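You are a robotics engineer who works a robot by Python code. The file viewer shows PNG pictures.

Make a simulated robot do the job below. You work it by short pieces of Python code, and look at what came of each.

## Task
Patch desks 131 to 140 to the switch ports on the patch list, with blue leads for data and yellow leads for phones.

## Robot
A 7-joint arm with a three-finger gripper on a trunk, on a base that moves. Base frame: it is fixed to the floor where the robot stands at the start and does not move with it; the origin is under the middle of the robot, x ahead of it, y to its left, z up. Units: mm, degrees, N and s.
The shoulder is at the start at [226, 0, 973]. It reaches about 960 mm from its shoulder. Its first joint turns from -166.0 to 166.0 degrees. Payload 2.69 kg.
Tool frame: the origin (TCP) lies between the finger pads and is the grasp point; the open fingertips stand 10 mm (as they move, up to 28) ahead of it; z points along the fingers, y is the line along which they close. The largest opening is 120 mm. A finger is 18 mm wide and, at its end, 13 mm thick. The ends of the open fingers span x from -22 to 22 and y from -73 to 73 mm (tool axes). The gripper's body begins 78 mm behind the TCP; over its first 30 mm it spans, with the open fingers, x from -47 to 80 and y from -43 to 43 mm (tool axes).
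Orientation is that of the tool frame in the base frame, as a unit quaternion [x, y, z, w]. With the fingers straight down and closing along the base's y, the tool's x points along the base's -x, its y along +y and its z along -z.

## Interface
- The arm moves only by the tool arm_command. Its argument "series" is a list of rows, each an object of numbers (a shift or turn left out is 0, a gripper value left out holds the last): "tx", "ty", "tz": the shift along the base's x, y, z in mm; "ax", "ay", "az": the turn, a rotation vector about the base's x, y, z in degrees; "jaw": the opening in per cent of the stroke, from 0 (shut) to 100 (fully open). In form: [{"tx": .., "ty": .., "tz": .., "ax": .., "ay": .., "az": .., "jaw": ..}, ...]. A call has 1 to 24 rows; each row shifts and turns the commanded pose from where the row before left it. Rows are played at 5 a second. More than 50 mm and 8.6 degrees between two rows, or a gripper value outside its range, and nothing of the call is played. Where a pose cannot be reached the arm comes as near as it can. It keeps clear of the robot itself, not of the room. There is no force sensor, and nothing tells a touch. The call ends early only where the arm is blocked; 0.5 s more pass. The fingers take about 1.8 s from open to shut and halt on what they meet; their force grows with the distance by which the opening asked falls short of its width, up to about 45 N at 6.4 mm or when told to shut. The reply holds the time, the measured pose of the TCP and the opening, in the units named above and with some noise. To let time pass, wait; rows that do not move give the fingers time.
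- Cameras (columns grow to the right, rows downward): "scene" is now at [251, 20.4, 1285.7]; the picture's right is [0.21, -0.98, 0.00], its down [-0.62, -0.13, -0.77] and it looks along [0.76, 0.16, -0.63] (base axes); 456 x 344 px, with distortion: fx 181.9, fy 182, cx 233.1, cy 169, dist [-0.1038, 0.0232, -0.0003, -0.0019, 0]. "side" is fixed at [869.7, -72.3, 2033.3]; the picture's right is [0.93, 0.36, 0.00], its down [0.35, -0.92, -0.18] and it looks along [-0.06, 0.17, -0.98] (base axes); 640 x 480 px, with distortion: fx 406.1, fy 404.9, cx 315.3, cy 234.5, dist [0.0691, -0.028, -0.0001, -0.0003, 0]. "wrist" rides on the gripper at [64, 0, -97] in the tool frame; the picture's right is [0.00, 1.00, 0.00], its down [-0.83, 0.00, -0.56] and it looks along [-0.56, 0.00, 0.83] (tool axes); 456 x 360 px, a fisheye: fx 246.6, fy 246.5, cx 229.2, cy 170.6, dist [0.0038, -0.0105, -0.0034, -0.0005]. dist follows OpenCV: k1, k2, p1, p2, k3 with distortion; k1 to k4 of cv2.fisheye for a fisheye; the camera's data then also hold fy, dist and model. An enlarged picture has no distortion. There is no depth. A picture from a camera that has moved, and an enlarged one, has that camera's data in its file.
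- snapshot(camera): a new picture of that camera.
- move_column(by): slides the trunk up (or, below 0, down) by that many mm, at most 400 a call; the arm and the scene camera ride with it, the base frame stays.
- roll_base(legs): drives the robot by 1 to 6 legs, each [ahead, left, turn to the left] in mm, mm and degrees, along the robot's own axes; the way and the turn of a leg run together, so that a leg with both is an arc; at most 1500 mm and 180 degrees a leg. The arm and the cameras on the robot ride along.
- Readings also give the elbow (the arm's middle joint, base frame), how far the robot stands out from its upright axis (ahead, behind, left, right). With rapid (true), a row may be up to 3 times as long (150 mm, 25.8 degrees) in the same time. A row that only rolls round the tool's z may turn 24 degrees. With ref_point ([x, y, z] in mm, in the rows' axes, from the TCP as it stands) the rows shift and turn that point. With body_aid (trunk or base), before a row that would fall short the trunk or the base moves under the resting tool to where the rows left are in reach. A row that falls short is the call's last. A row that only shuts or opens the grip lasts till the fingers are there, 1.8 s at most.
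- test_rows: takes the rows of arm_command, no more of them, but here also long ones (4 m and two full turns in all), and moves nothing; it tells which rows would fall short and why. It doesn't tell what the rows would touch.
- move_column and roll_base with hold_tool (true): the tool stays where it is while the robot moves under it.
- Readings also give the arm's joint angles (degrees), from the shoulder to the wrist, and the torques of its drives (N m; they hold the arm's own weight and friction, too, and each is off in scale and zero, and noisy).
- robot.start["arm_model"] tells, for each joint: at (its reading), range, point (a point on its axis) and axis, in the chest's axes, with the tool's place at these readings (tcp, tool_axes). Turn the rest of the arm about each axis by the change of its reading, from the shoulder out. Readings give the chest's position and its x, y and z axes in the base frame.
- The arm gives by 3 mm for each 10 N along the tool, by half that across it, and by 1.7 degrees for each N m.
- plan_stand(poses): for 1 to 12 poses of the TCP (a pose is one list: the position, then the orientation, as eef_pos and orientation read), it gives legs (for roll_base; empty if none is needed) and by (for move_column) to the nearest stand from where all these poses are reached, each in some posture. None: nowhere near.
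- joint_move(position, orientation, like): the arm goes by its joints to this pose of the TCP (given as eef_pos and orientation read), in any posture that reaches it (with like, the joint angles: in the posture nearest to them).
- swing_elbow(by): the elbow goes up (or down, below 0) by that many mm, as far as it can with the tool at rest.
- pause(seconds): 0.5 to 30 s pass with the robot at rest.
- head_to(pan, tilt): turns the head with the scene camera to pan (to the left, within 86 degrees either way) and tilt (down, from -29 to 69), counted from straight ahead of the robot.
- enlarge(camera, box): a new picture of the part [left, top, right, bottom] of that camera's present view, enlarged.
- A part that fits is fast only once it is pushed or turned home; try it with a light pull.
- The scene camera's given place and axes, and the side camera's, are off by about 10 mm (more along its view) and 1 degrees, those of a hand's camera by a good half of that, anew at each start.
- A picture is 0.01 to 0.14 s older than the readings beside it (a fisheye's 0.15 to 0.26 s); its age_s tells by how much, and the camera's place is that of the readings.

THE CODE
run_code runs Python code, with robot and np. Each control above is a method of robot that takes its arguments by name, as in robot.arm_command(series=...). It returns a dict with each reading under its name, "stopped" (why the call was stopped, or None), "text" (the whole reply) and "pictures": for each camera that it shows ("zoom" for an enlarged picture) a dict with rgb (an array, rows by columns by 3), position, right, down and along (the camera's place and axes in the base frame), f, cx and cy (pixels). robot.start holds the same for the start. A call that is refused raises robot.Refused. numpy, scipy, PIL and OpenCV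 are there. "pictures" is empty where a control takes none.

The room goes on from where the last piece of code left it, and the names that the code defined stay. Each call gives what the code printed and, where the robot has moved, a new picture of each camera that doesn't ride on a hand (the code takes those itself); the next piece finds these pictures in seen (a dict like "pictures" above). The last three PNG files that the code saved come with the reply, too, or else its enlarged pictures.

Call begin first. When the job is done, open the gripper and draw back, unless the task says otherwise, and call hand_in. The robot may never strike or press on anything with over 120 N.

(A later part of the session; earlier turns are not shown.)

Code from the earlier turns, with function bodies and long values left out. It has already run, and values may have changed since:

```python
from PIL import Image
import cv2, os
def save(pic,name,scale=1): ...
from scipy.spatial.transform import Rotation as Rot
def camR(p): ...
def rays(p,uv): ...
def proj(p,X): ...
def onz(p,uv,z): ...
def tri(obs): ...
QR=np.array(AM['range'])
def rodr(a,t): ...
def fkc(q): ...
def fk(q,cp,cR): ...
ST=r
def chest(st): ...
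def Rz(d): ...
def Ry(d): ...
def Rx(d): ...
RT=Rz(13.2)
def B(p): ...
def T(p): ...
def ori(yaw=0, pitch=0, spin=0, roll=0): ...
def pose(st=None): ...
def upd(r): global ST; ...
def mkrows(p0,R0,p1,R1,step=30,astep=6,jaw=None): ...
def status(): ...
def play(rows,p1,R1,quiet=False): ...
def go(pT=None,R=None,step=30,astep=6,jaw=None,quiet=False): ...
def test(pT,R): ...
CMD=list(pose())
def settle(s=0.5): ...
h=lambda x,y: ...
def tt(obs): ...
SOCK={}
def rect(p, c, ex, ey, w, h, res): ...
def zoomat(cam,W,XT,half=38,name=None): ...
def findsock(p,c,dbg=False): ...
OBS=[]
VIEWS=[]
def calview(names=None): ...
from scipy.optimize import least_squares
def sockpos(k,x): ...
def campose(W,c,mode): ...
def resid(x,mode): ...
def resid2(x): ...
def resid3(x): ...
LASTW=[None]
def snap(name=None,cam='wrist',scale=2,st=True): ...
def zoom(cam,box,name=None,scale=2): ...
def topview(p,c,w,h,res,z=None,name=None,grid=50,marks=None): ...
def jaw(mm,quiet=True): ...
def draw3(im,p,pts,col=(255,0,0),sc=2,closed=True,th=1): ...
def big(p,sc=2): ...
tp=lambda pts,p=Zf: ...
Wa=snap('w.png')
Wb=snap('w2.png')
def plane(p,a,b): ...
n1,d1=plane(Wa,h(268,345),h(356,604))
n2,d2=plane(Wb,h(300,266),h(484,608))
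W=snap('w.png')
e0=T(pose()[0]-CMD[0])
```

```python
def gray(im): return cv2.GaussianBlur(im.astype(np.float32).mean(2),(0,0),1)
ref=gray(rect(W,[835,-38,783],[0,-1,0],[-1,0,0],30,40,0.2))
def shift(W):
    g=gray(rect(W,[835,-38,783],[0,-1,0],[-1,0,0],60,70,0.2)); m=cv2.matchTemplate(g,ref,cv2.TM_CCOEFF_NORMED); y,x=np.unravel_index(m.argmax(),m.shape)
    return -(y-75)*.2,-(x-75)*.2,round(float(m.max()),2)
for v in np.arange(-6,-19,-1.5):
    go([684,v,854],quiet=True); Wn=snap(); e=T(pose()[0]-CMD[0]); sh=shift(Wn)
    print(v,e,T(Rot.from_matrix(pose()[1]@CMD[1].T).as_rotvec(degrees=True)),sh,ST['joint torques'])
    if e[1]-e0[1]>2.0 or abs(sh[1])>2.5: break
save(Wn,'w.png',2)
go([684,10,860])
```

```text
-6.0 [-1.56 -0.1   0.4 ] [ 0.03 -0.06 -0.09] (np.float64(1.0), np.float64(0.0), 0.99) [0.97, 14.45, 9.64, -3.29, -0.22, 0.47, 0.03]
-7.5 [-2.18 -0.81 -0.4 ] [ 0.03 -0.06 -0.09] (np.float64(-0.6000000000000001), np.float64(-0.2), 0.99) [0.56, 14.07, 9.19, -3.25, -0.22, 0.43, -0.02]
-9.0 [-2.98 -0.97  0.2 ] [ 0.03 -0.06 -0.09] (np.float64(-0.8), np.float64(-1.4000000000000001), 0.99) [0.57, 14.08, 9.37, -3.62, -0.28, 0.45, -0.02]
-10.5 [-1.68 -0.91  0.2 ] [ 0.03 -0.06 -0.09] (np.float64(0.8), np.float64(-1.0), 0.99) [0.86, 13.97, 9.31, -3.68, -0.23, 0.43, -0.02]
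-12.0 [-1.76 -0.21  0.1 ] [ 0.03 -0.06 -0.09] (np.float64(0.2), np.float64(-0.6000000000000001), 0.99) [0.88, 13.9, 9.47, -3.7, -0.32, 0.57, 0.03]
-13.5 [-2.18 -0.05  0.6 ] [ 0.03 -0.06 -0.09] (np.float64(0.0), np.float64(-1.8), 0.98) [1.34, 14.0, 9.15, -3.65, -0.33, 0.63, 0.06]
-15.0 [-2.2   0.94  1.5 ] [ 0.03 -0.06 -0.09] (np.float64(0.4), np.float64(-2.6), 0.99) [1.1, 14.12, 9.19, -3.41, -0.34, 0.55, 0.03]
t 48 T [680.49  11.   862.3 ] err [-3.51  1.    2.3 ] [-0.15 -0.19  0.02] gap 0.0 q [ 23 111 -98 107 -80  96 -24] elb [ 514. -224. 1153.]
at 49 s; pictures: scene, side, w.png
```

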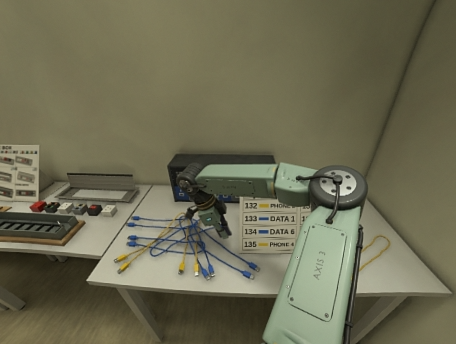

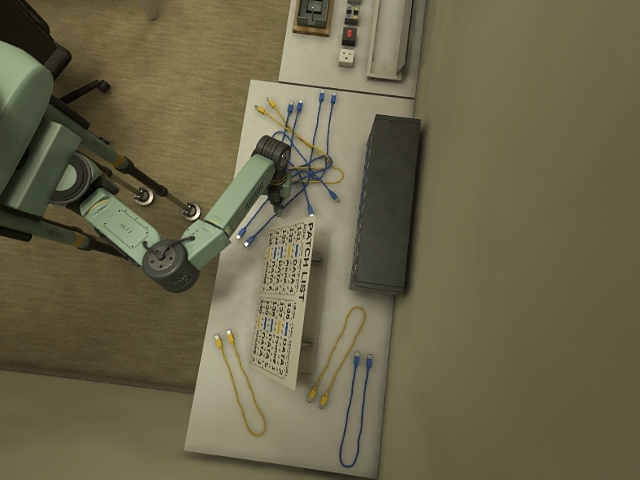

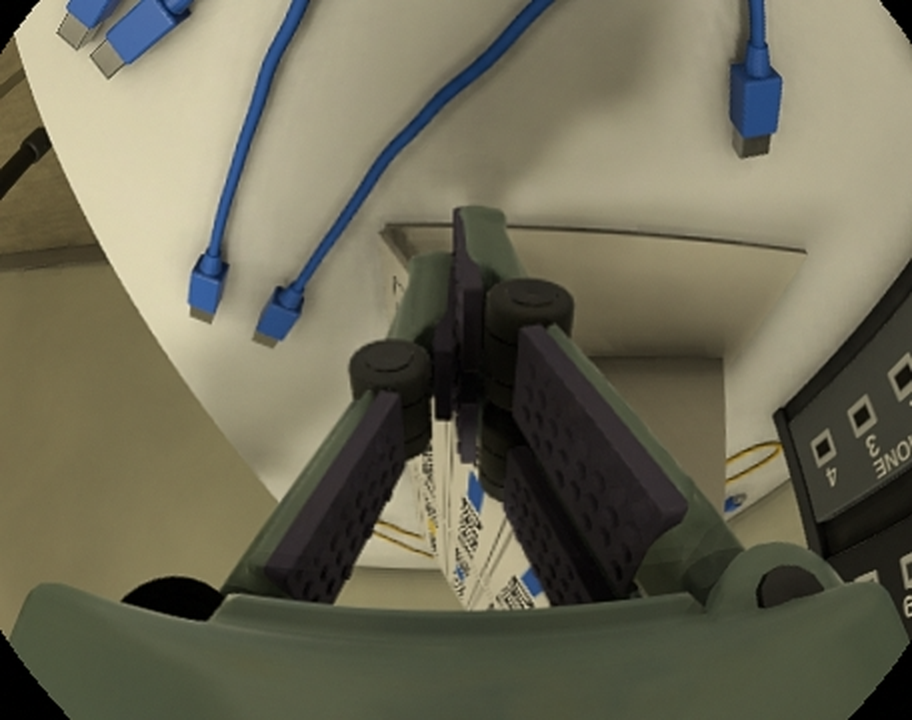

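```python
cm=[([790,70,900],ori(-10,25)),([780,130,960],ori(0,35)),([820,170,930],ori(0,15,spin=40)),([820,150,930],ori(0,25,spin=-40)),([860,160,880],ori(0,20)),([860,150,980],ori(0,20))]
V0=[dict(W) for W in VIEWS]
for useR in (0,1):
    for W,W0,(p,R) in zip(VIEWS,V0,cm):
        W['tcp']=B(np.array(p)+[-2.3,-0.2,0.4]); W['tR']=R if useR else W0['tR']
    s=least_squares(resid3,np.r_[928,233,828,0,np.zeros(6)]); print(s.x,np.sqrt(np.mean(s.fun**2)*3))
    e=s.fun.reshape(-1,3); vi=np.array([o[0] for o in OBS]); print([e[vi==i].mean(0) for i in range(len(VIEWS))])
for W,W0 in zip(VIEWS,V0): W.update(W0)
```

```text
[929.4  234.84 823.97   0.2   -3.21   0.53   5.36  -1.04  -0.69   0.39] 0.39283612831747794
[array([ 0.1 , -0.18,  0.11]), array([-0.2 ,  0.1 , -0.01]), array([ 0.41,  0.2 , -0.06]), array([0.2 , 0.34, 0.09]), array([-0.03, -0.54, -0.14]), array([-0.22, -0.18, -0.11])]
[929.65 234.48 824.8   -0.31  -2.49   1.14   3.93  -1.    -0.53   0.09] 0.6160912839986349
[array([ 0.08,  0.3 , -0.03]), array([ 0.15, -0.08,  0.08]), array([ 0.44, -0.24,  0.07]), array([0.42, 0.13, 0.22]), array([-0.52, -0.46, -0.15]), array([-0.96, -0.09, -0.26])]
at 49 s; pictures: none, as the robot has not moved
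```

```python
def ik(pT,R,q0,cp=None,cR=None,elbz=None,n=60):
    if cp is None: cp,cR=chest(ST)
    q=np.array(q0,float); pt=B(pT)
    for it in range(n):
        p,Rr,P,A=fk(q,cp,cR); e=np.r_[pt-p,200*Rot.from_matrix(R@Rr.T).as_rotvec()]
        J=np.vstack([np.cross(A,p-P).T,200*A.T])
        if elbz is not None:
            Je=np.zeros(7); Je[:3]=np.cross(A[:3],P[3]-P[:3])[:,2]
            J=np.vstack([J,0.3*Je]); e=np.r_[e,0.3*(elbz-P[3,2])]
        dq=np.degrees(J.T@np.linalg.solve(J@J.T+25*np.eye(len(e)),e)); m=np.abs(dq).max()
        if m>15: dq*=15/m
        q=q+dq
        if m<0.01: break
    return q,float(np.linalg.norm(e[:6])),float(np.min(np.minimum(q-QR[:,0],QR[:,1]-q)))
BOARD=dict(p=np.array([659.5,-44.,781.]),yaw=2.6)
def boardpts():
    a,b=np.meshgrid(np.linspace(0,420,22),np.linspace(0,295,16))
    L=np.c_[b.ravel()*0.5,-a.ravel(),b.ravel()*0.866]; return BOARD['p']+L@Rz(BOARD['yaw']).T
def armspheres(q,cp,cR):
    p,R,P,A=fk(q,cp,cR); S=[]
    for t in np.linspace(0.3,1,6): S.append((P[1]*(1-t)+P[3]*t,60))
    S.append((P[3],72))
    for t in np.linspace(0,1,10): S.append((P[3]*(1-t)+P[5]*t,58-12*t))
    for z in (-200,-160,-120,-80): S.append((p+R[:,2]*z,45))
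    S.append((p+R@np.array([72,0,-105]),24))
    return T(np.array([s[0] for s in S])),np.array([s[1] for s in S])
def clear(q,cp=None,cR=None):
    if cp is None: cp,cR=chest(ST)
    C,r=armspheres(q,cp,cR)
    def box(lo,hi): return (np.linalg.norm(np.maximum(np.maximum(np.array(lo)-C,C-np.array(hi)),0),axis=1)-r).min()
    bd=(np.linalg.norm(C[:,None]-boardpts()[None],axis=2).min(1)-r).min()
    return dict(board=round(bd),rack=round(box([925,-200,781],[1075,272,992])),table=round(box([520,-705,740],[1075,1500,781])),wall=round(min((1075-C[:,0]-r).min(),(C[:,1]+715-r).min())))
def stand(u,v,hd=0,z=1028):
    cR=RT@Rz(hd); return B([u,v,0])+cR@np.array([126,0,z]),cR
print(clear(ST['joint angles']))
Zs=zoom('side',[200,290,400,480]); topview(Zs,[800,-470],520,580,0.6,name='t1.png');
print(ST['stands out'],ST['robot x, y, heading'])
```

```text
{'board': 51, 'rack': 198, 'table': 109, 'wall': 348}
[701.0, 306.0, 306.0, 306.0] [-0.8, -3.2, -0.3]
at 49 s; pictures: t1.png
```

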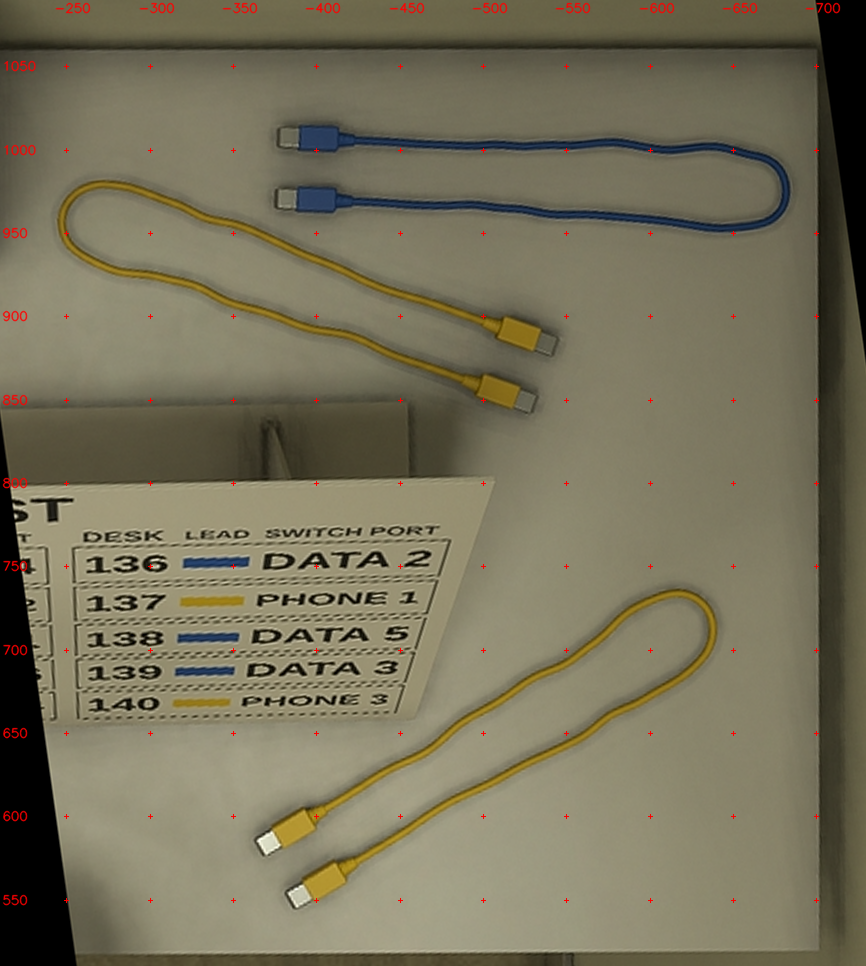

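```python
go([640,120,960],ori(-45,10))
go([600,150,1080],ori(0,0),jaw=25)
x,y,hd=ST['robot x, y, heading']; tgt=B([45,0,0])[:2]; d=Rz(-hd)[:2,:2]@(tgt-np.array([x,y])); print(d)
r=upd(robot.roll_base(legs=[[float(d[0]),float(d[1]),13.2-hd]])); print(r['text'])
settle(); CMD=list(pose()); status()
robot.head_to(pan=0,tilt=38)
q,e,m=ik(T(CMD[0]),CMD[1],np.array(ST['joint angles'])*[1,1,1,1,1,-1,1]+[0,0,0,0,180,0,180]); print(q,e,m,clear(q))
```

```text
t 51 T [637.84 119.51 960.7 ] err [-2.16 -0.49  0.7 ] [0.38 0.04 0.26] gap 0.0 q [ 20 113 -80 111 -73  96 -56] elb [ 515. -202. 1173.]
t 53 T [ 597.79  149.75 1081.4 ] err [-2.21 -0.25  1.4 ] [0.04 0.34 0.01] gap 30.2 q [ 15 112 -64 100 -61 110 -98] elb [ 524. -178. 1179.]
[44.54 13.81]
time: 54.1
eef_pos: [510.4, 420.2, 1081.5]
orientation: [-0.229, 0.973, 0.0, -0.001]
finger_gap: 30.2
joint angles: [15.0, 112.4, -63.6, 100.1, -61.4, 109.6, -97.5]
joint torques: [1.02, 11.96, 8.91, -4.21, 0.07, -0.16, 0.04]
elbow: [589.5, 94.4, 1180.9]
trunk travel left (down, up): [-605.0, 8.0]
robot x, y, heading: [42.0, 14.6, 13.5]
stands out: [630.0, 306.0, 328.0, 306.0]
chest position: [164.1, 47.4, 1028.4]
chest axes: [[0.9728, 0.2315, -0.0001], [-0.2315, 0.9728, -0.0002], [0.0001, 0.0002, 1.0]]
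head pan, tilt: [14.9, 30.1]
t 55 T [ 592.89  292.64 1081.6 ] err [0. 0. 0.] [0. 0. 0.] gap 30.2 q [ 15 112 -64 100 -61 110 -98] elb [ 595.  -43. 1181.]
[  14.79  112.41  -63.8    99.91  118.36 -109.54   82.34] 0.0036837406402619568 5.458887833528053 {'board': 184, 'rack': 308, 'table': 270, 'wall': 408}
at 56 s; pictures: scene, side
```

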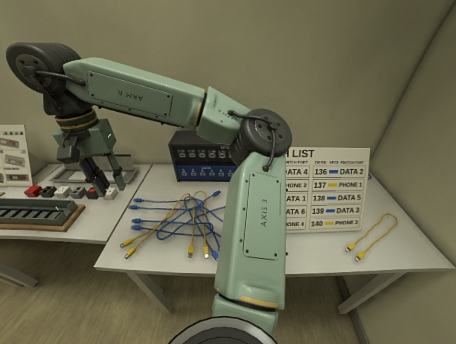

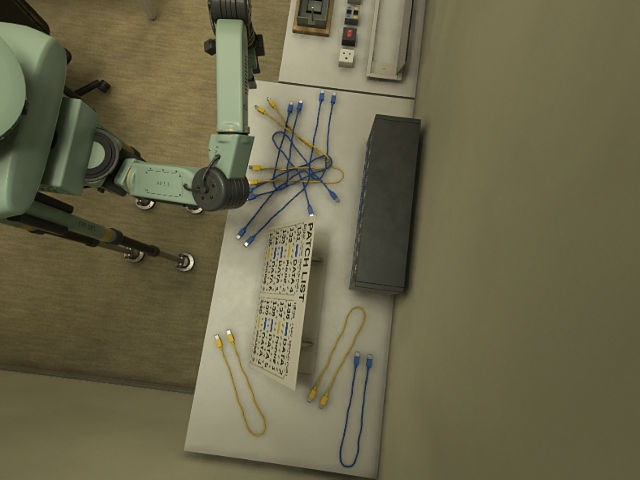

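```python
def jmove(q):
    p,R,P,A=fk(q,*chest(ST))
    try:
        r=upd(robot.joint_move(position=[float(a) for a in p],orientation=[float(a) for a in Rot.from_matrix(R).as_quat()],like=[float(a) for a in q]))
    except robot.Refused as e:
        print('refused',e); return False
    if r['stopped']: print('!!',r['stopped'])
    CMD[0],CMD[1]=(p,R) if not r['stopped'] else pose(); status(); return True
qa=np.array(ST['joint angles'])
if not jmove(q):
    for t in (0.25,0.45,0.55,0.75,1):
        if not jmove(qa*(1-t)+q*t): break
```

```text
t 64 T [ 592.45  292.95 1080.6 ] err [-0.44  0.31 -1.  ] [ 0.11 -0.    0.22] gap 30.2 q [  14  111  -63  100  117 -111   83] elb [ 600.  -41. 1171.]
at 64 s; pictures: scene, side
```

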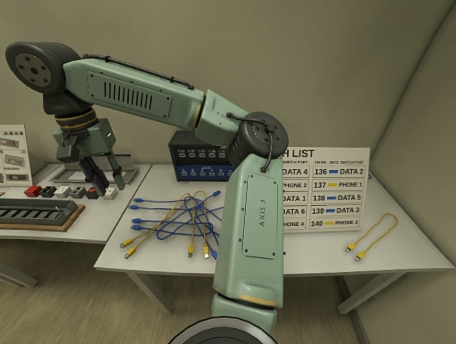

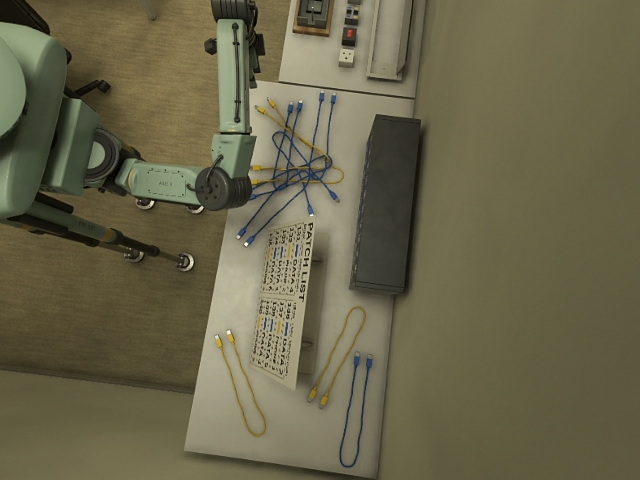

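```python
GRID=np.r_[928.6,234.4,825.0,0.25,100,-8,16,0,42]
for k in SOCK: SOCK[k]=sockpos(k,GRID)
CAL=np.array([-3.25,-0.4,4.0,-1.03,-0.75,0.42])
ERRS=[]
_status=status
def est():
    p,R=pose(); e=p-CMD[0]
    if not ERRS or np.abs(ERRS[-1]-e).max()>0.25: ERRS.append(e)
    return CMD[0]+np.mean(ERRS[-4:],0),R
def snap(name=None,cam='wrist',scale=2,st=True):
    if st and cam=='wrist': settle()
    r=robot.snapshot(camera=cam); p=dict(r['pictures'][cam]); p['tcp'],p['tR']=est()
    if cam=='wrist':
        p['rawR']=camR(p); p['rawp']=np.array(p['position']); o,R=campose(p,CAL,'tcp'); p['position']=o; p['right'],p['down'],p['along']=R; LASTW[0]=p
    if name: save(p,name,scale)
    return p
def zoom(cam,box,name=None,scale=2):
    r=robot.enlarge(camera=cam,box=[int(b) for b in box]); p=dict(r['pictures']['zoom'])
    if cam=='wrist':
        W=LASTW[0]; R=camR(p)@W['rawR'].T@camR(W); p['position']=W['position']; p['right'],p['down'],p['along']=R; p['tcp'],p['tR']=W['tcp'],W['tR']
    if name: save(p,name,scale)
    return p
def sockobs(Zs,names=None):
    obs={}
    for Z in Zs:
        Hh,Ww=Z['rgb'].shape[:2]
        for k,c in SOCK.items():
            if names and k not in names: continue
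            uv=proj(Z,B(c))[0]
            if not(15<uv[0]<Ww-15 and 15<uv[1]<Hh-15): continue
            b=findsock(Z,c)
            if b is not None and abs(b[1]/b[2]-1.1)<0.05: obs[k]=b[0]
    return obs
def pnp(W,obs,wr=0.5,wt=0.03):
    o0=np.array(W['position']); D=[(B(SOCK[k]),(B(x)-o0)/np.linalg.norm(B(x)-o0)) for k,x in obs.items()]
    def f(x):
        dR=Rot.from_rotvec(x[3:],degrees=True).as_matrix(); o=o0+x[:3]
        return np.r_[np.concatenate([(X-o)-dR@d*np.linalg.norm(X-o) for X,d in D]),wt*x[:3],wr*x[3:]]
    s=least_squares(f,np.zeros(6)); return s.x[:3],Rot.from_rotvec(s.x[3:],degrees=True).as_matrix(),np.sqrt(np.mean(s.fun[:-6]**2)*3)
def locate(W,centers,half=70,wr=0.3):
    Zs=[zoomat('wrist',W,c,half) for c in centers]; obs=sockobs(Zs)
    if len(obs)<2: print('few sockets',obs.keys()); return None
    dt,dR,rms=pnp(W,obs,wr); print('pnp',list(obs),'dt',T(dt),'dr',T(Rot.from_matrix(dR).as_rotvec(degrees=True)),'rms %.2f'%rms)
    return dt,dR,Zs
go([760,220,960],ori(0,13)); go([870,200,880],ori(0,13),jaw=17); 
W=snap('w.png'); L=locate(W,[SOCK['D1']+[0,10,0],SOCK['D4']])
go([870,200,830]); W=snap('w.png'); L=locate(W,[SOCK['D1']+[0,10,0],SOCK['D4']])
```

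```text
t 66 T [761.02 219.01 959.8 ] err [ 1.02 -0.99 -0.2 ] [0.02 0.28 0.09] gap 30.2 q [ 27 104 -78 101  94 -96  75] elb [ 595. -121. 1126.]
t 68 T [868.87 200.18 880.9 ] err [-1.13  0.18  0.9 ] [-0.22  0.19  0.07] gap 20.1 q [ 23  97 -86  83  85 -89  61] elb [ 613.  -97. 1073.]
pnp ['D4', 'D5'] dt [ 0.28  1.48 -0.54] dr [0.01 0.01 0.07] rms 0.01
t 69 T [871.01 199.68 831.2 ] err [ 1.01 -0.32  1.2 ] [-0.01 -0.06 -0.02] gap 20.1 q [ 23  94 -89  85  82 -85  62] elb [ 616.  -98. 1050.]
pnp ['D4', 'D5'] dt [ 0.26  0.7  -0.9 ] dr [0.07 0.02 0.  ] rms 0.01
at 69 s; pictures: scene, side, w.png
```

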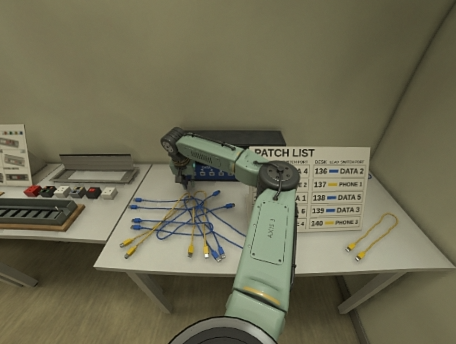

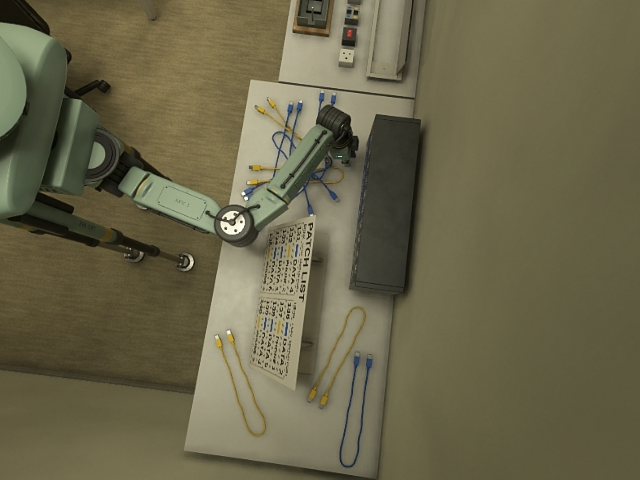

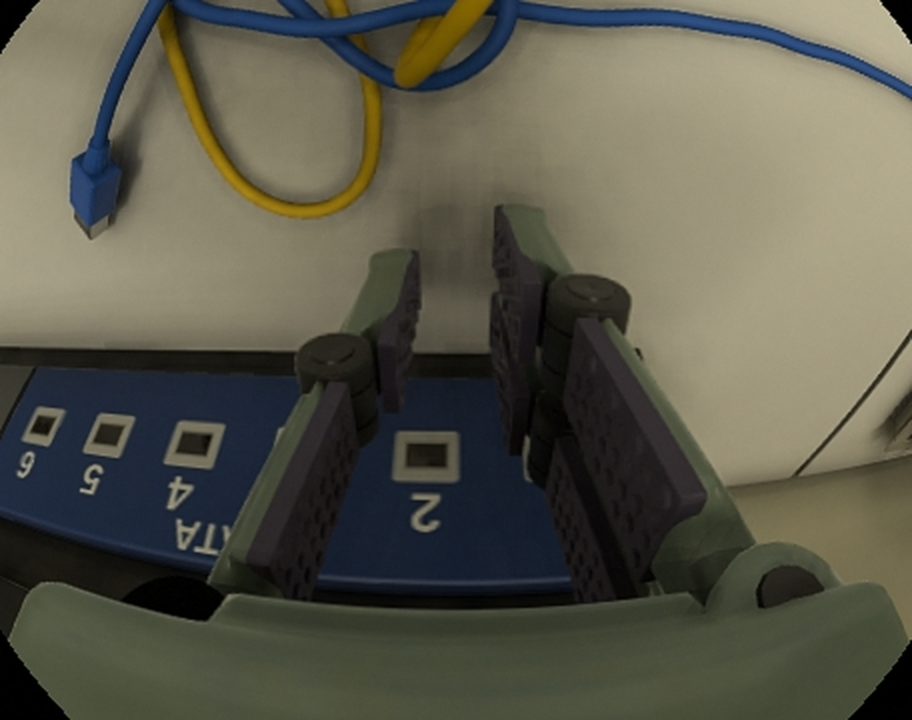

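```python
for z in np.arange(819,807,-1.5):
    go([870,195,z],quiet=True); W=snap()
    Z=zoom('wrist',[40,170,240,280]); obs=sockobs([Z]); dt,dR,rms=pnp(W,obs,0.5)
    print(z,list(obs),'reading',T(pose()[0]),'pnp tcp',T(W['tcp']+dt),T(Rot.from_matrix(pose()[1]@CMD[1].T).as_rotvec(degrees=True)),ST['joint torques'])
    if T(W['tcp']+dt)[2]-z>2.5: break
save(W,'w.png',2)
go([870,195,850])
```

```text
819.0 ['D2', 'D4', 'D5'] reading [869.81 195.44 819.9 ] pnp tcp [870.12 196.27 819.71] [-0.13 -0.05  0.08] [0.6, 18.29, 10.92, -1.46, -0.32, 0.11, 0.02]
817.5 ['D2', 'D4', 'D5'] reading [870.89 194.78 817.1 ] pnp tcp [870.05 196.2  817.86] [-0.13 -0.05  0.08] [0.65, 18.13, 10.89, -1.29, -0.3, 0.04, 0.05]
816.0 ['D2', 'D4', 'D5'] reading [870.3  194.92 817.9 ] pnp tcp [870.09 196.14 816.85] [-0.13 -0.05  0.08] [0.78, 17.92, 10.86, -1.25, -0.28, 0.11, 0.05]
814.5 ['D2', 'D4', 'D5'] reading [870.59 195.26 813.4 ] pnp tcp [870.08 196.17 814.82] [-0.13 -0.05  0.08] [0.72, 17.81, 11.23, -1.19, -0.3, 0.1, -0.04]
813.0 ['D2', 'D4', 'D5'] reading [870.29 194.41 814.3 ] pnp tcp [870.06 195.28 813.8 ] [-0.13 -0.05  0.08] [0.71, 17.88, 10.82, -1.3, -0.31, 0.09, 0.01]
811.5 ['D2', 'D4', 'D5'] reading [869.42 193.79 812.  ] pnp tcp [870.12 195.17 812.33] [-0.13 -0.05  0.08] [0.5, 17.11, 10.38, -0.8, -0.19, 0.02, -0.02]
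810.0 ['D2', 'D4', 'D5'] reading [869.42 193.79 811.9 ] pnp tcp [870.12 195.29 812.21] [ 0.11 -0.07 -0.01] [0.58, 15.94, 9.34, -0.8, -0.06, -0.07, -0.02]
808.5 ['D2', 'D4', 'D5'] reading [869.35 193.91 811.8 ] pnp tcp [870.07 195.21 812.18] [ 0.11 -0.07 -0.01] [0.71, 13.88, 7.71, -1.21, 0.11, -0.05, -0.05]
t 78 T [868.15 194.5  849.2 ] err [-1.85 -0.5  -0.8 ] [-0.01 -0.06 -0.02] gap 20.0 q [ 24  95 -88  85  84 -86  62] elb [ 612. -106. 1063.]
at 78 s; pictures: scene, side, w.png
```

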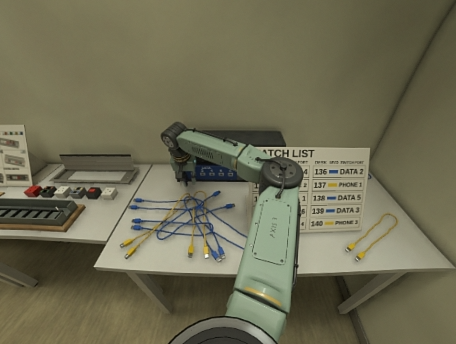

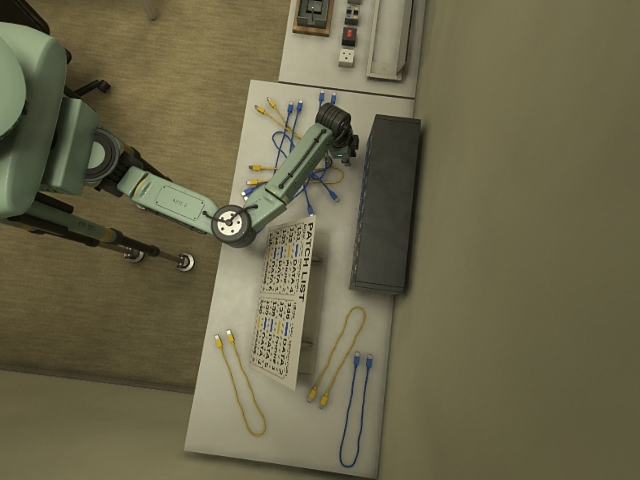

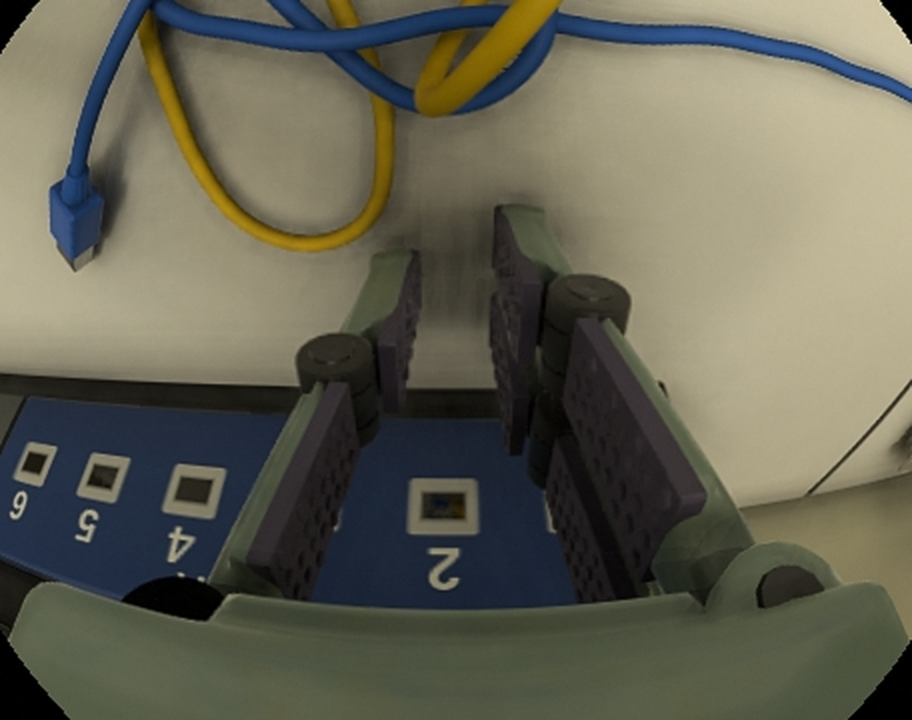

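```python
ZT=780.0
go([780,180,930]); go([580,0,950],ori(60,5)); go([580,-360,900],ori(118,5),jaw=50); print(clear(ST['joint angles']))
Wa=snap('w.png'); Za=zoomat('wrist',Wa,[592,-382,787],40,'z1.png')
go([575,-375,860],ori(70,10))
Wb=snap(); Zb=zoomat('wrist',Wb,[592,-382,787],45,'z2.png')
```

```text
t 79 T [781.01 178.57 931.  ] err [ 1.01 -1.43  1.  ] [-0.02 -0.17 -0.03] gap 20.0 q [ 32 101 -79 103  91 -94  71] elb [ 586. -147. 1104.]
t 82 T [580.04   1.38 949.7 ] err [ 0.04  1.38 -0.3 ] [0.1  0.04 0.2 ] gap 20.0 q [  73   96  -62  136  114 -100    7] elb [ 405. -323. 1077.]
t 85 T [ 578.47 -360.93  899.7 ] err [-1.53 -0.93 -0.3 ] [ 0.37 -0.11  0.33] gap 59.9 q [ 102   98  -81  101  104  -99 -118] elb [ 228. -350. 1085.]
{'board': 134, 'rack': 338, 'table': 153, 'wall': 257}
t 88 T [ 574.24 -373.7   861.5 ] err [-0.76  1.3   1.5 ] [-0.04 -0.13 -0.05] gap 59.9 q [106  96 -85 100 107 -91 -75] elb [ 207. -342. 1065.]
at 88 s; pictures: scene, side, w.png, z1.png, z2.png
```

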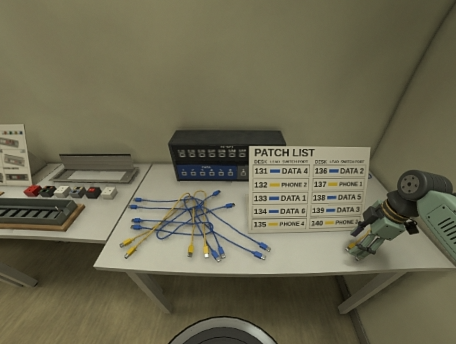

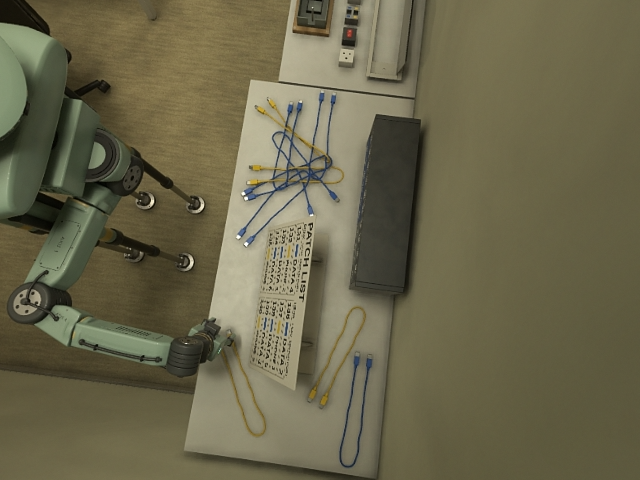

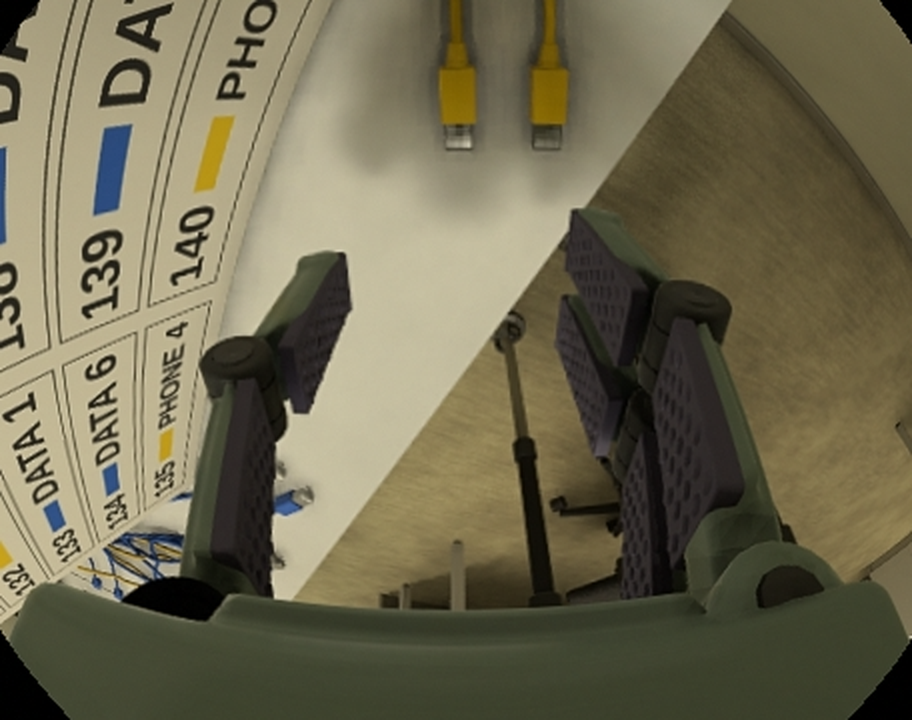

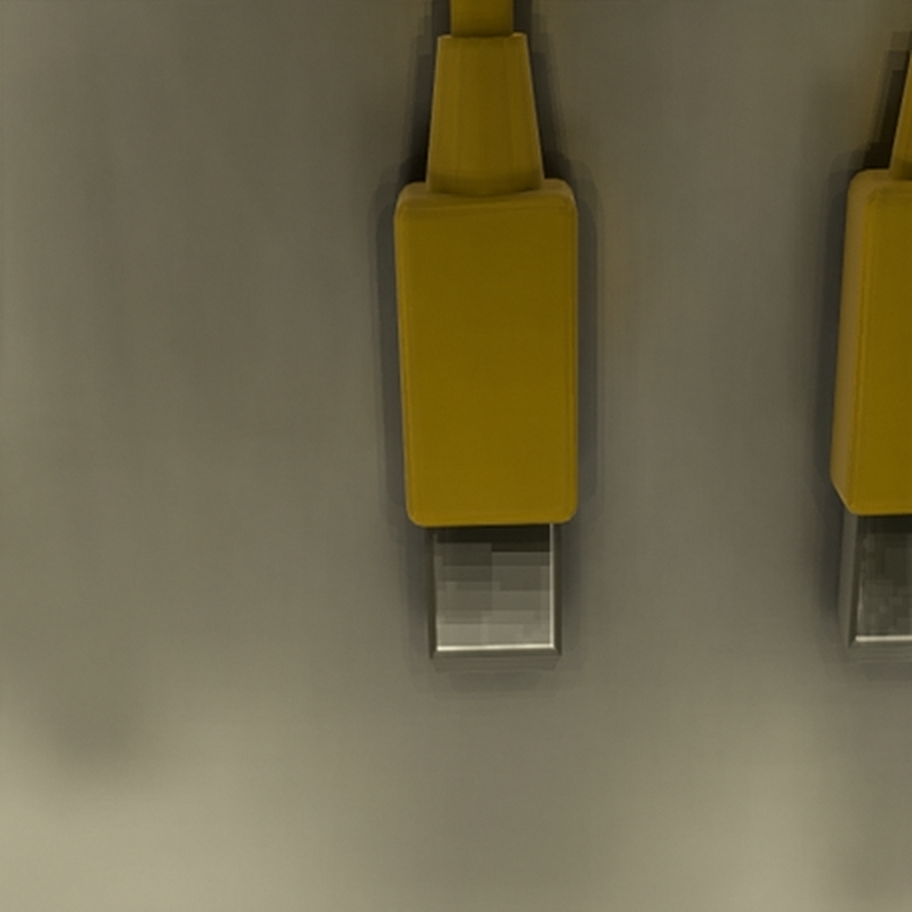

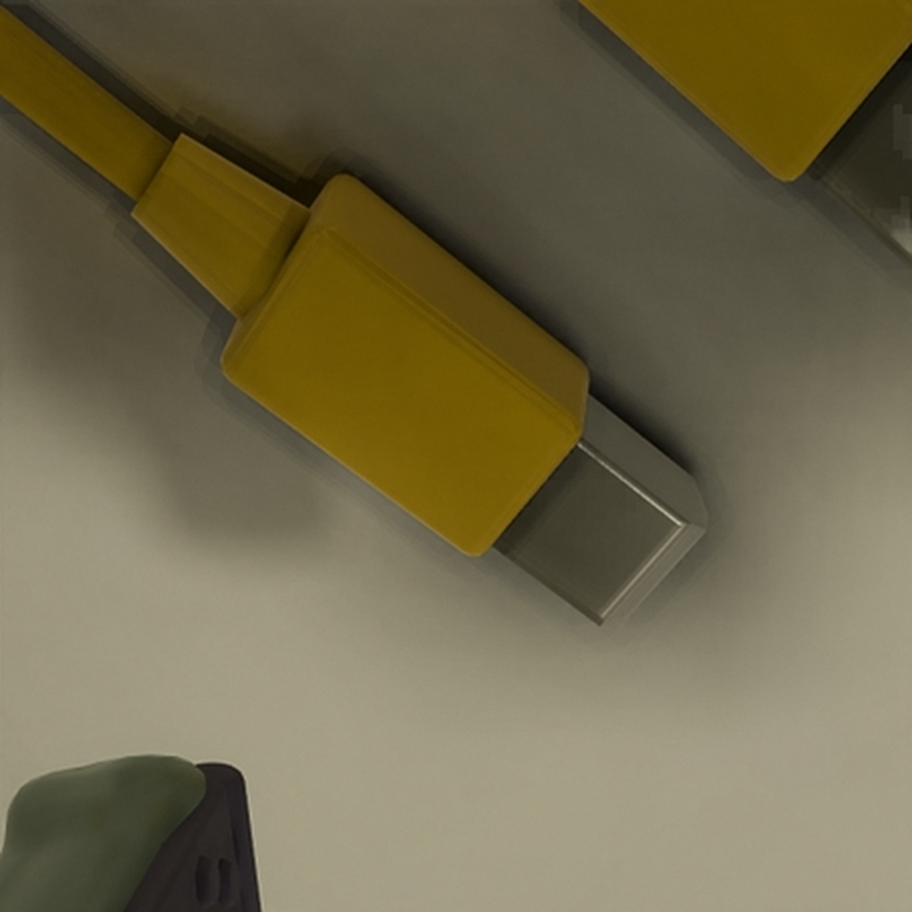

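```python
from scipy.spatial import ConvexHull
from scipy.ndimage import map_coordinates
def fib(n):
    i=np.arange(n)+.5; ph=np.arccos(1-2*i/n); th=np.pi*(1+5**.5)*i; return np.c_[np.cos(th)*np.sin(ph),np.sin(th)*np.sin(ph),np.cos(ph)]
SPH=np.vstack([fib(150),np.eye(3),-np.eye(3)]); CORN=np.array([[a,b,c] for a in(-1,1) for b in(-1,1) for c in(-1,1)],float)
ANG=np.linspace(0,2*np.pi,24,endpoint=False)
DIM=dict(Lb=26.,Wb=14.,Hb=12.,r=1.2,Lc=11.,r1=4.7,r2=3.4,Lh=12.,Wh=11.7,Hh=8.)
def parts(D):
    body=(CORN[:,None]*(np.array([D['Lb'],D['Wb'],D['Hb']])/2-D['r'])+SPH[None]*D['r']).reshape(-1,3)+[-D['Lb']/2,0,0]
    boot=np.vstack([np.c_[np.full(24,-D['Lb']),D['r1']*np.cos(ANG),D['r1']*np.sin(ANG)],np.c_[np.full(24,-D['Lb']-D['Lc']),D['r2']*np.cos(ANG),D['r2']*np.sin(ANG)]])
    head=CORN*np.array([D['Lh'],D['Wh'],D['Hh']])/2+[D['Lh']/2,0,0]
    cab=np.vstack([np.c_[np.full(24,x),2.9*np.cos(ANG),2.9*np.sin(ANG)] for x in(-D['Lb']-D['Lc'],-D['Lb']-D['Lc']-8)])
    return [body,boot,head,cab]
def colmap(p,col):
    k='cm'+col
    if k not in p:
        im=cv2.GaussianBlur(np.asarray(p['rgb']).astype(np.float32),(0,0),0.6); s=im.sum(2)+12
        p[k]=((im[...,2]-im[...,0])/s if col=='b' else (im[...,0]-im[...,2])/s)
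        p['g']=np.log(s)
    return p[k]
def inside(poly,pts,m=0):
    c=poly.astype(np.float32); return np.array([cv2.pointPolygonTest(c,(float(a),float(b)),True)>-m for a,b in pts])
def finger_polys(p,gap):
    out=[]; g=gap/2
    for x0,x1,s in((-9,9,-1),(4,22,1),(-22,-4,1)):
        P=np.array([[x,s*y,z] for x in(x0,x1) for y,z in((g+.4,28.5),(g+14,28.5),(g+2.5,-15),(g+20,-15))])
        uv=proj(p,p['tcp']+P@p['tR'].T); out.append(uv[ConvexHull(uv).vertices])
    return out
def silh(p,o,R,D,usehead=True,gap=None):
    Ps=parts(D); UV=[proj(p,o+P@R.T) for P in Ps]; HV=[ConvexHull(u).vertices for u in UV]; polys=[u[v] for u,v in zip(UV,HV)]
    mmpx=np.linalg.norm(o-p['position'])/p['f']; S=[]
    fp=finger_polys(p,gap) if gap is not None else []
    for k in (0,1,2) if usehead else (0,1):
        v=HV[k]; u=UV[k][v]; un=np.roll(u,-1,0); L=np.linalg.norm(un-u,axis=1); cs=np.r_[0,np.cumsum(L)]
        s=np.arange(0,cs[-1],0.8/mmpx); i=np.searchsorted(cs,s,side='right')-1; t=(s-cs[i])/L[i]
        pts=u[i]*(1-t[:,None])+un[i]*t[:,None]; n=((un-u)/L[:,None])[i]; n=np.c_[n[:,1],-n[:,0]]
        ok=np.ones(len(s),bool)
        for j in ([1,3] if k==0 else [0,3] if k==1 else [0,1]): ok&=~inside(polys[j],pts,0.5/mmpx)
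        if k==0 and (p['position']-o)@R[:,0]>0: ok&=~inside(polys[2],pts,0.3/mmpx)
        for f in fp: ok&=~inside(f,pts,0.1/mmpx)
        Hh,Ww=p['rgb'].shape[:2]; ok&=(pts[:,0]>3)&(pts[:,0]<Ww-4)&(pts[:,1]>3)&(pts[:,1]<Hh-4)
        S.append((k,v[i][ok],np.roll(v,-1)[i][ok],t[ok],pts[ok],n[ok]))
    return S,mmpx
def match(p,col,S,mmpx,rng):
    cm=colmap(p,col); out=[]
    for k,a,b,t,pts,n in S:
        if not len(pts): continue
        r=(rng if k<2 else min(rng,1.0))/mmpx; ds=np.arange(-r,r+.01,0.25); dd=max(0.75,0.12/mmpx)
        Q=pts[:,None]+ds[None,:,None]*n[:,None]; img=cm if k<2 else p['g']
        f=lambda Q:map_coordinates(img,[Q[...,1],Q[...,0]],order=1,mode='nearest')
        g=f(Q-dd*n[:,None])-f(Q+dd*n[:,None])
        if k==2: g=np.abs(g)
        gw=g*np.exp(-(ds/r)**2*0.5); j=gw.argmax(1); gm=g[np.arange(len(j)),j]
        ok=(gm>(0.05 if k<2 else 0.05))&(j>0)&(j<len(ds)-1)
        out.append((k,a[ok],b[ok],t[ok],(pts+ds[j][:,None]*n)[ok],n[ok]))
    return out
def fitplug(pics,col,o,R,D=None,free=(),prior=None,usehead=True,gap=None,rngs=(4,3,2,1.2,0.8,0.6),vshift=0):
    # o,R in base frame. prior: function(o,R)->residuals
    D=dict(D or DIM); o=np.array(o,float); sh=np.zeros((len(pics),3))
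    for rng in rngs:
        M=[]
        for p,s_ in zip(pics,sh):
            S,mm=silh(p,o+s_,R,D,usehead and rng<=2,gap); M.append((match(p,col,S,mm,rng),mm))
        nf=len(free)
        def unpack(x):
            D2=dict(D); 
            for i,k in enumerate(free): D2[k]=D[k]+x[6+i]
            s2=sh.copy()
            if vshift: s2[1:]+=x[6+nf:].reshape(-1,3)
            return o+x[:3],Rot.from_rotvec(x[3:6],degrees=True).as_matrix()@R,D2,s2
        def f(x):
            o2,R2,D2,s2=unpack(x); Ps=parts(D2) if nf else P0; res=[]
            for p,(m,mm),s_ in zip(pics,M,s2):
                for k,a,b,t,q,n in m:
                    if len(a): 
                        uv=proj(p,o2+s_+(Ps[k][a]*(1-t[:,None])+Ps[k][b]*t[:,None])@R2.T); e=((uv-q)*n).sum(1)*mm*(1 if k<2 else 0.6)
                        sc=max(0.08,rng/6); res.append(np.sign(e)*sc*np.sqrt(np.log1p((e/sc)**2)))
            res.append(x*np.r_[[0.03]*3,[0.015]*3,[0.05]*(len(x)-6)])
            if vshift: res.append(s2.ravel()*vshift)
            if prior: res.append(prior(o2,R2))
            return np.concatenate(res)
        P0=parts(D)
        s=least_squares(f,np.zeros(6+nf+(3*(len(pics)-1) if vshift else 0)),max_nfev=12,diff_step=None,x_scale=1.0)
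        o,R,D,sh=unpack(s.x)
    n=sum(len(a[1]) for m,_ in M for a in m); 
    return o,R,D,(n,round(float(np.sqrt(np.mean(s.fun[:n]**2))),3)),sh
def drawplug(im,p,o,R,D=None,sc=2):
    D=D or DIM; Ps=parts(D)
    for P in Ps[:3]:
        X=o+P@R.T; uv=proj(p,X); draw3(im,p,X[ConvexHull(uv).vertices],(255,0,0),sc)
    draw3(im,p,o+np.array([[0,1,1],[0,-1,1],[-1,-1,1],[-1,1,1]])*[D['Lb']-1,D['Wb']/2-1,D['Hb']/2]@R.T-0.5*R[:,0],(0,255,0),sc)
    return im
def ypr(R):
    y,p,r=Rot.from_matrix(RT.T@R).as_euler('ZYX',degrees=True); return np.array([y,-p,r])  # yaw, nose-up, roll
def pR(yaw,up=0,roll=0): return RT@Rz(yaw)@Ry(-up)@Rx(roll)
o=onz(Za,[(246,262)],792)[0]; o[2]=786
for P in (Za,Zb): print(colmap(P,'y').min(),colmap(P,'y').max())
o,R,D,q,sh=fitplug([Za,Zb],'y',o,pR(119),vshift=0.3); print(T(o),ypr(R),q,sh)
o,R,D,q,sh=fitplug([Za,Zb],'y',o,R,free=list(DIM),vshift=0.15,rngs=(2,1.5,1.2,.8,.6,.5)); print(T(o),ypr(R),D,q,sh)
Image.fromarray(np.hstack([drawplug(big(Za),Za,o,R,D)[:,200:700],drawplug(big(Zb),Zb,o+sh[1],R,D)[:,100:760]])[:720]).save('t1.png')
```

```text
0.049434584 0.52953494
0.0062571326 0.5325922
[ 588.3  -381.23  778.68] [121.28   3.67   5.31] (336, 0.099) [[ 0.    0.    0.  ]
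 [-0.01  0.9   1.24]]
[ 588.85 -381.74  779.73] [120.48  -0.62   0.57] {'Lb': np.float64(24.693151695733818), 'Wb': np.float64(14.358298064541774), 'Hb': np.float64(14.029769988714106), 'r': np.float64(1.8980333387091775), 'Lc': np.float64(13.83228209953908), 'r1': np.float64(4.570898659704489), 'r2': np.float64(2.5795287531345013), 'Lh': np.float64(9.844386728281666), 'Wh': np.float64(10.392172941932207), 'Hh': np.float64(12.17314682945043)} (368, 0.056) [[ 0.    0.    0.  ]
 [-0.46  1.09 -0.41]]
at 88 s; pictures: t1.png
```

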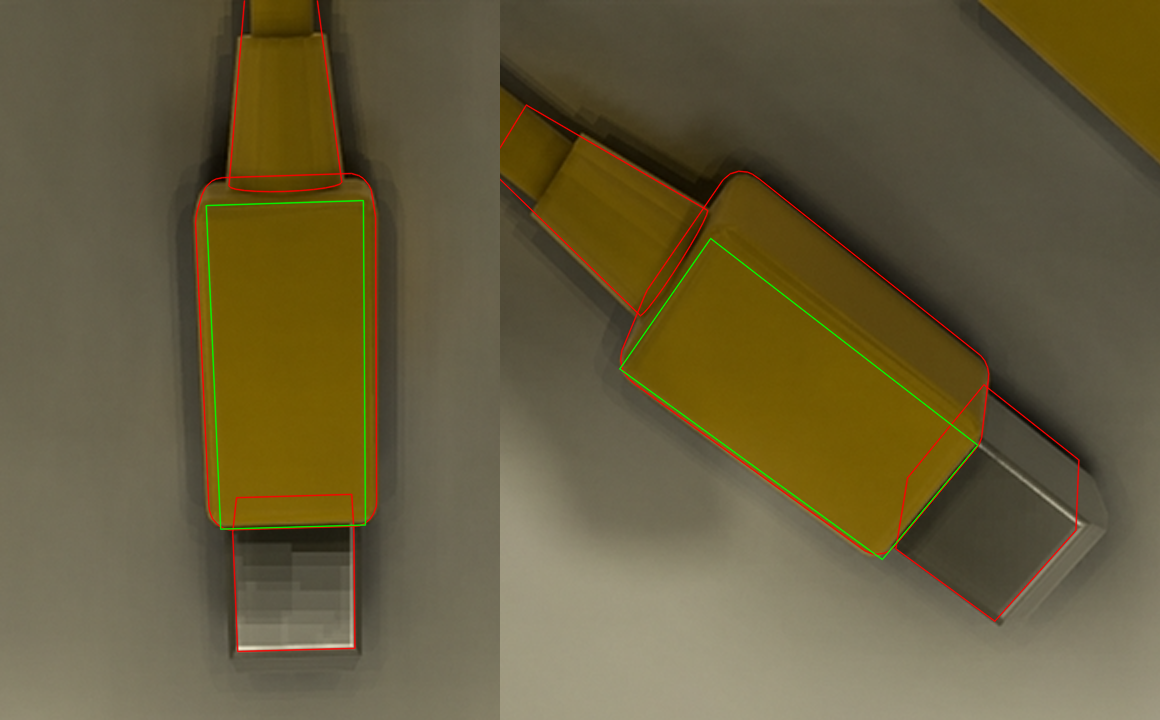

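```python
go([575,-392,845],ori(25,30)); print(clear(ST['joint angles']))
Wc=snap(); Zc=zoomat('wrist',Wc,[594,-386,787],40,'z1.png')
go([590,-395,850],ori(118,30))
Wd=snap(); Zd=zoomat('wrist',Wd,[594,-386,787],40,'z2.png')
```

```text
t 90 T [ 572.72 -391.11  846.  ] err [-2.28  0.89  1.  ] [-0.1  -0.08  0.1 ] gap 59.9 q [119  88 -85 106 108 -72 -41] elb [ 127. -320. 1014.]
{'board': 143, 'rack': 395, 'table': 90, 'wall': 229}
t 94 T [ 590.25 -395.64  850.  ] err [ 0.25 -0.64  0.  ] [ 0.19  0.06 -0.04] gap 59.9 q [  88   98  -98   69  121 -108 -136] elb [ 319. -347. 1076.]
at 95 s; pictures: scene, side, z1.png, z2.png
```

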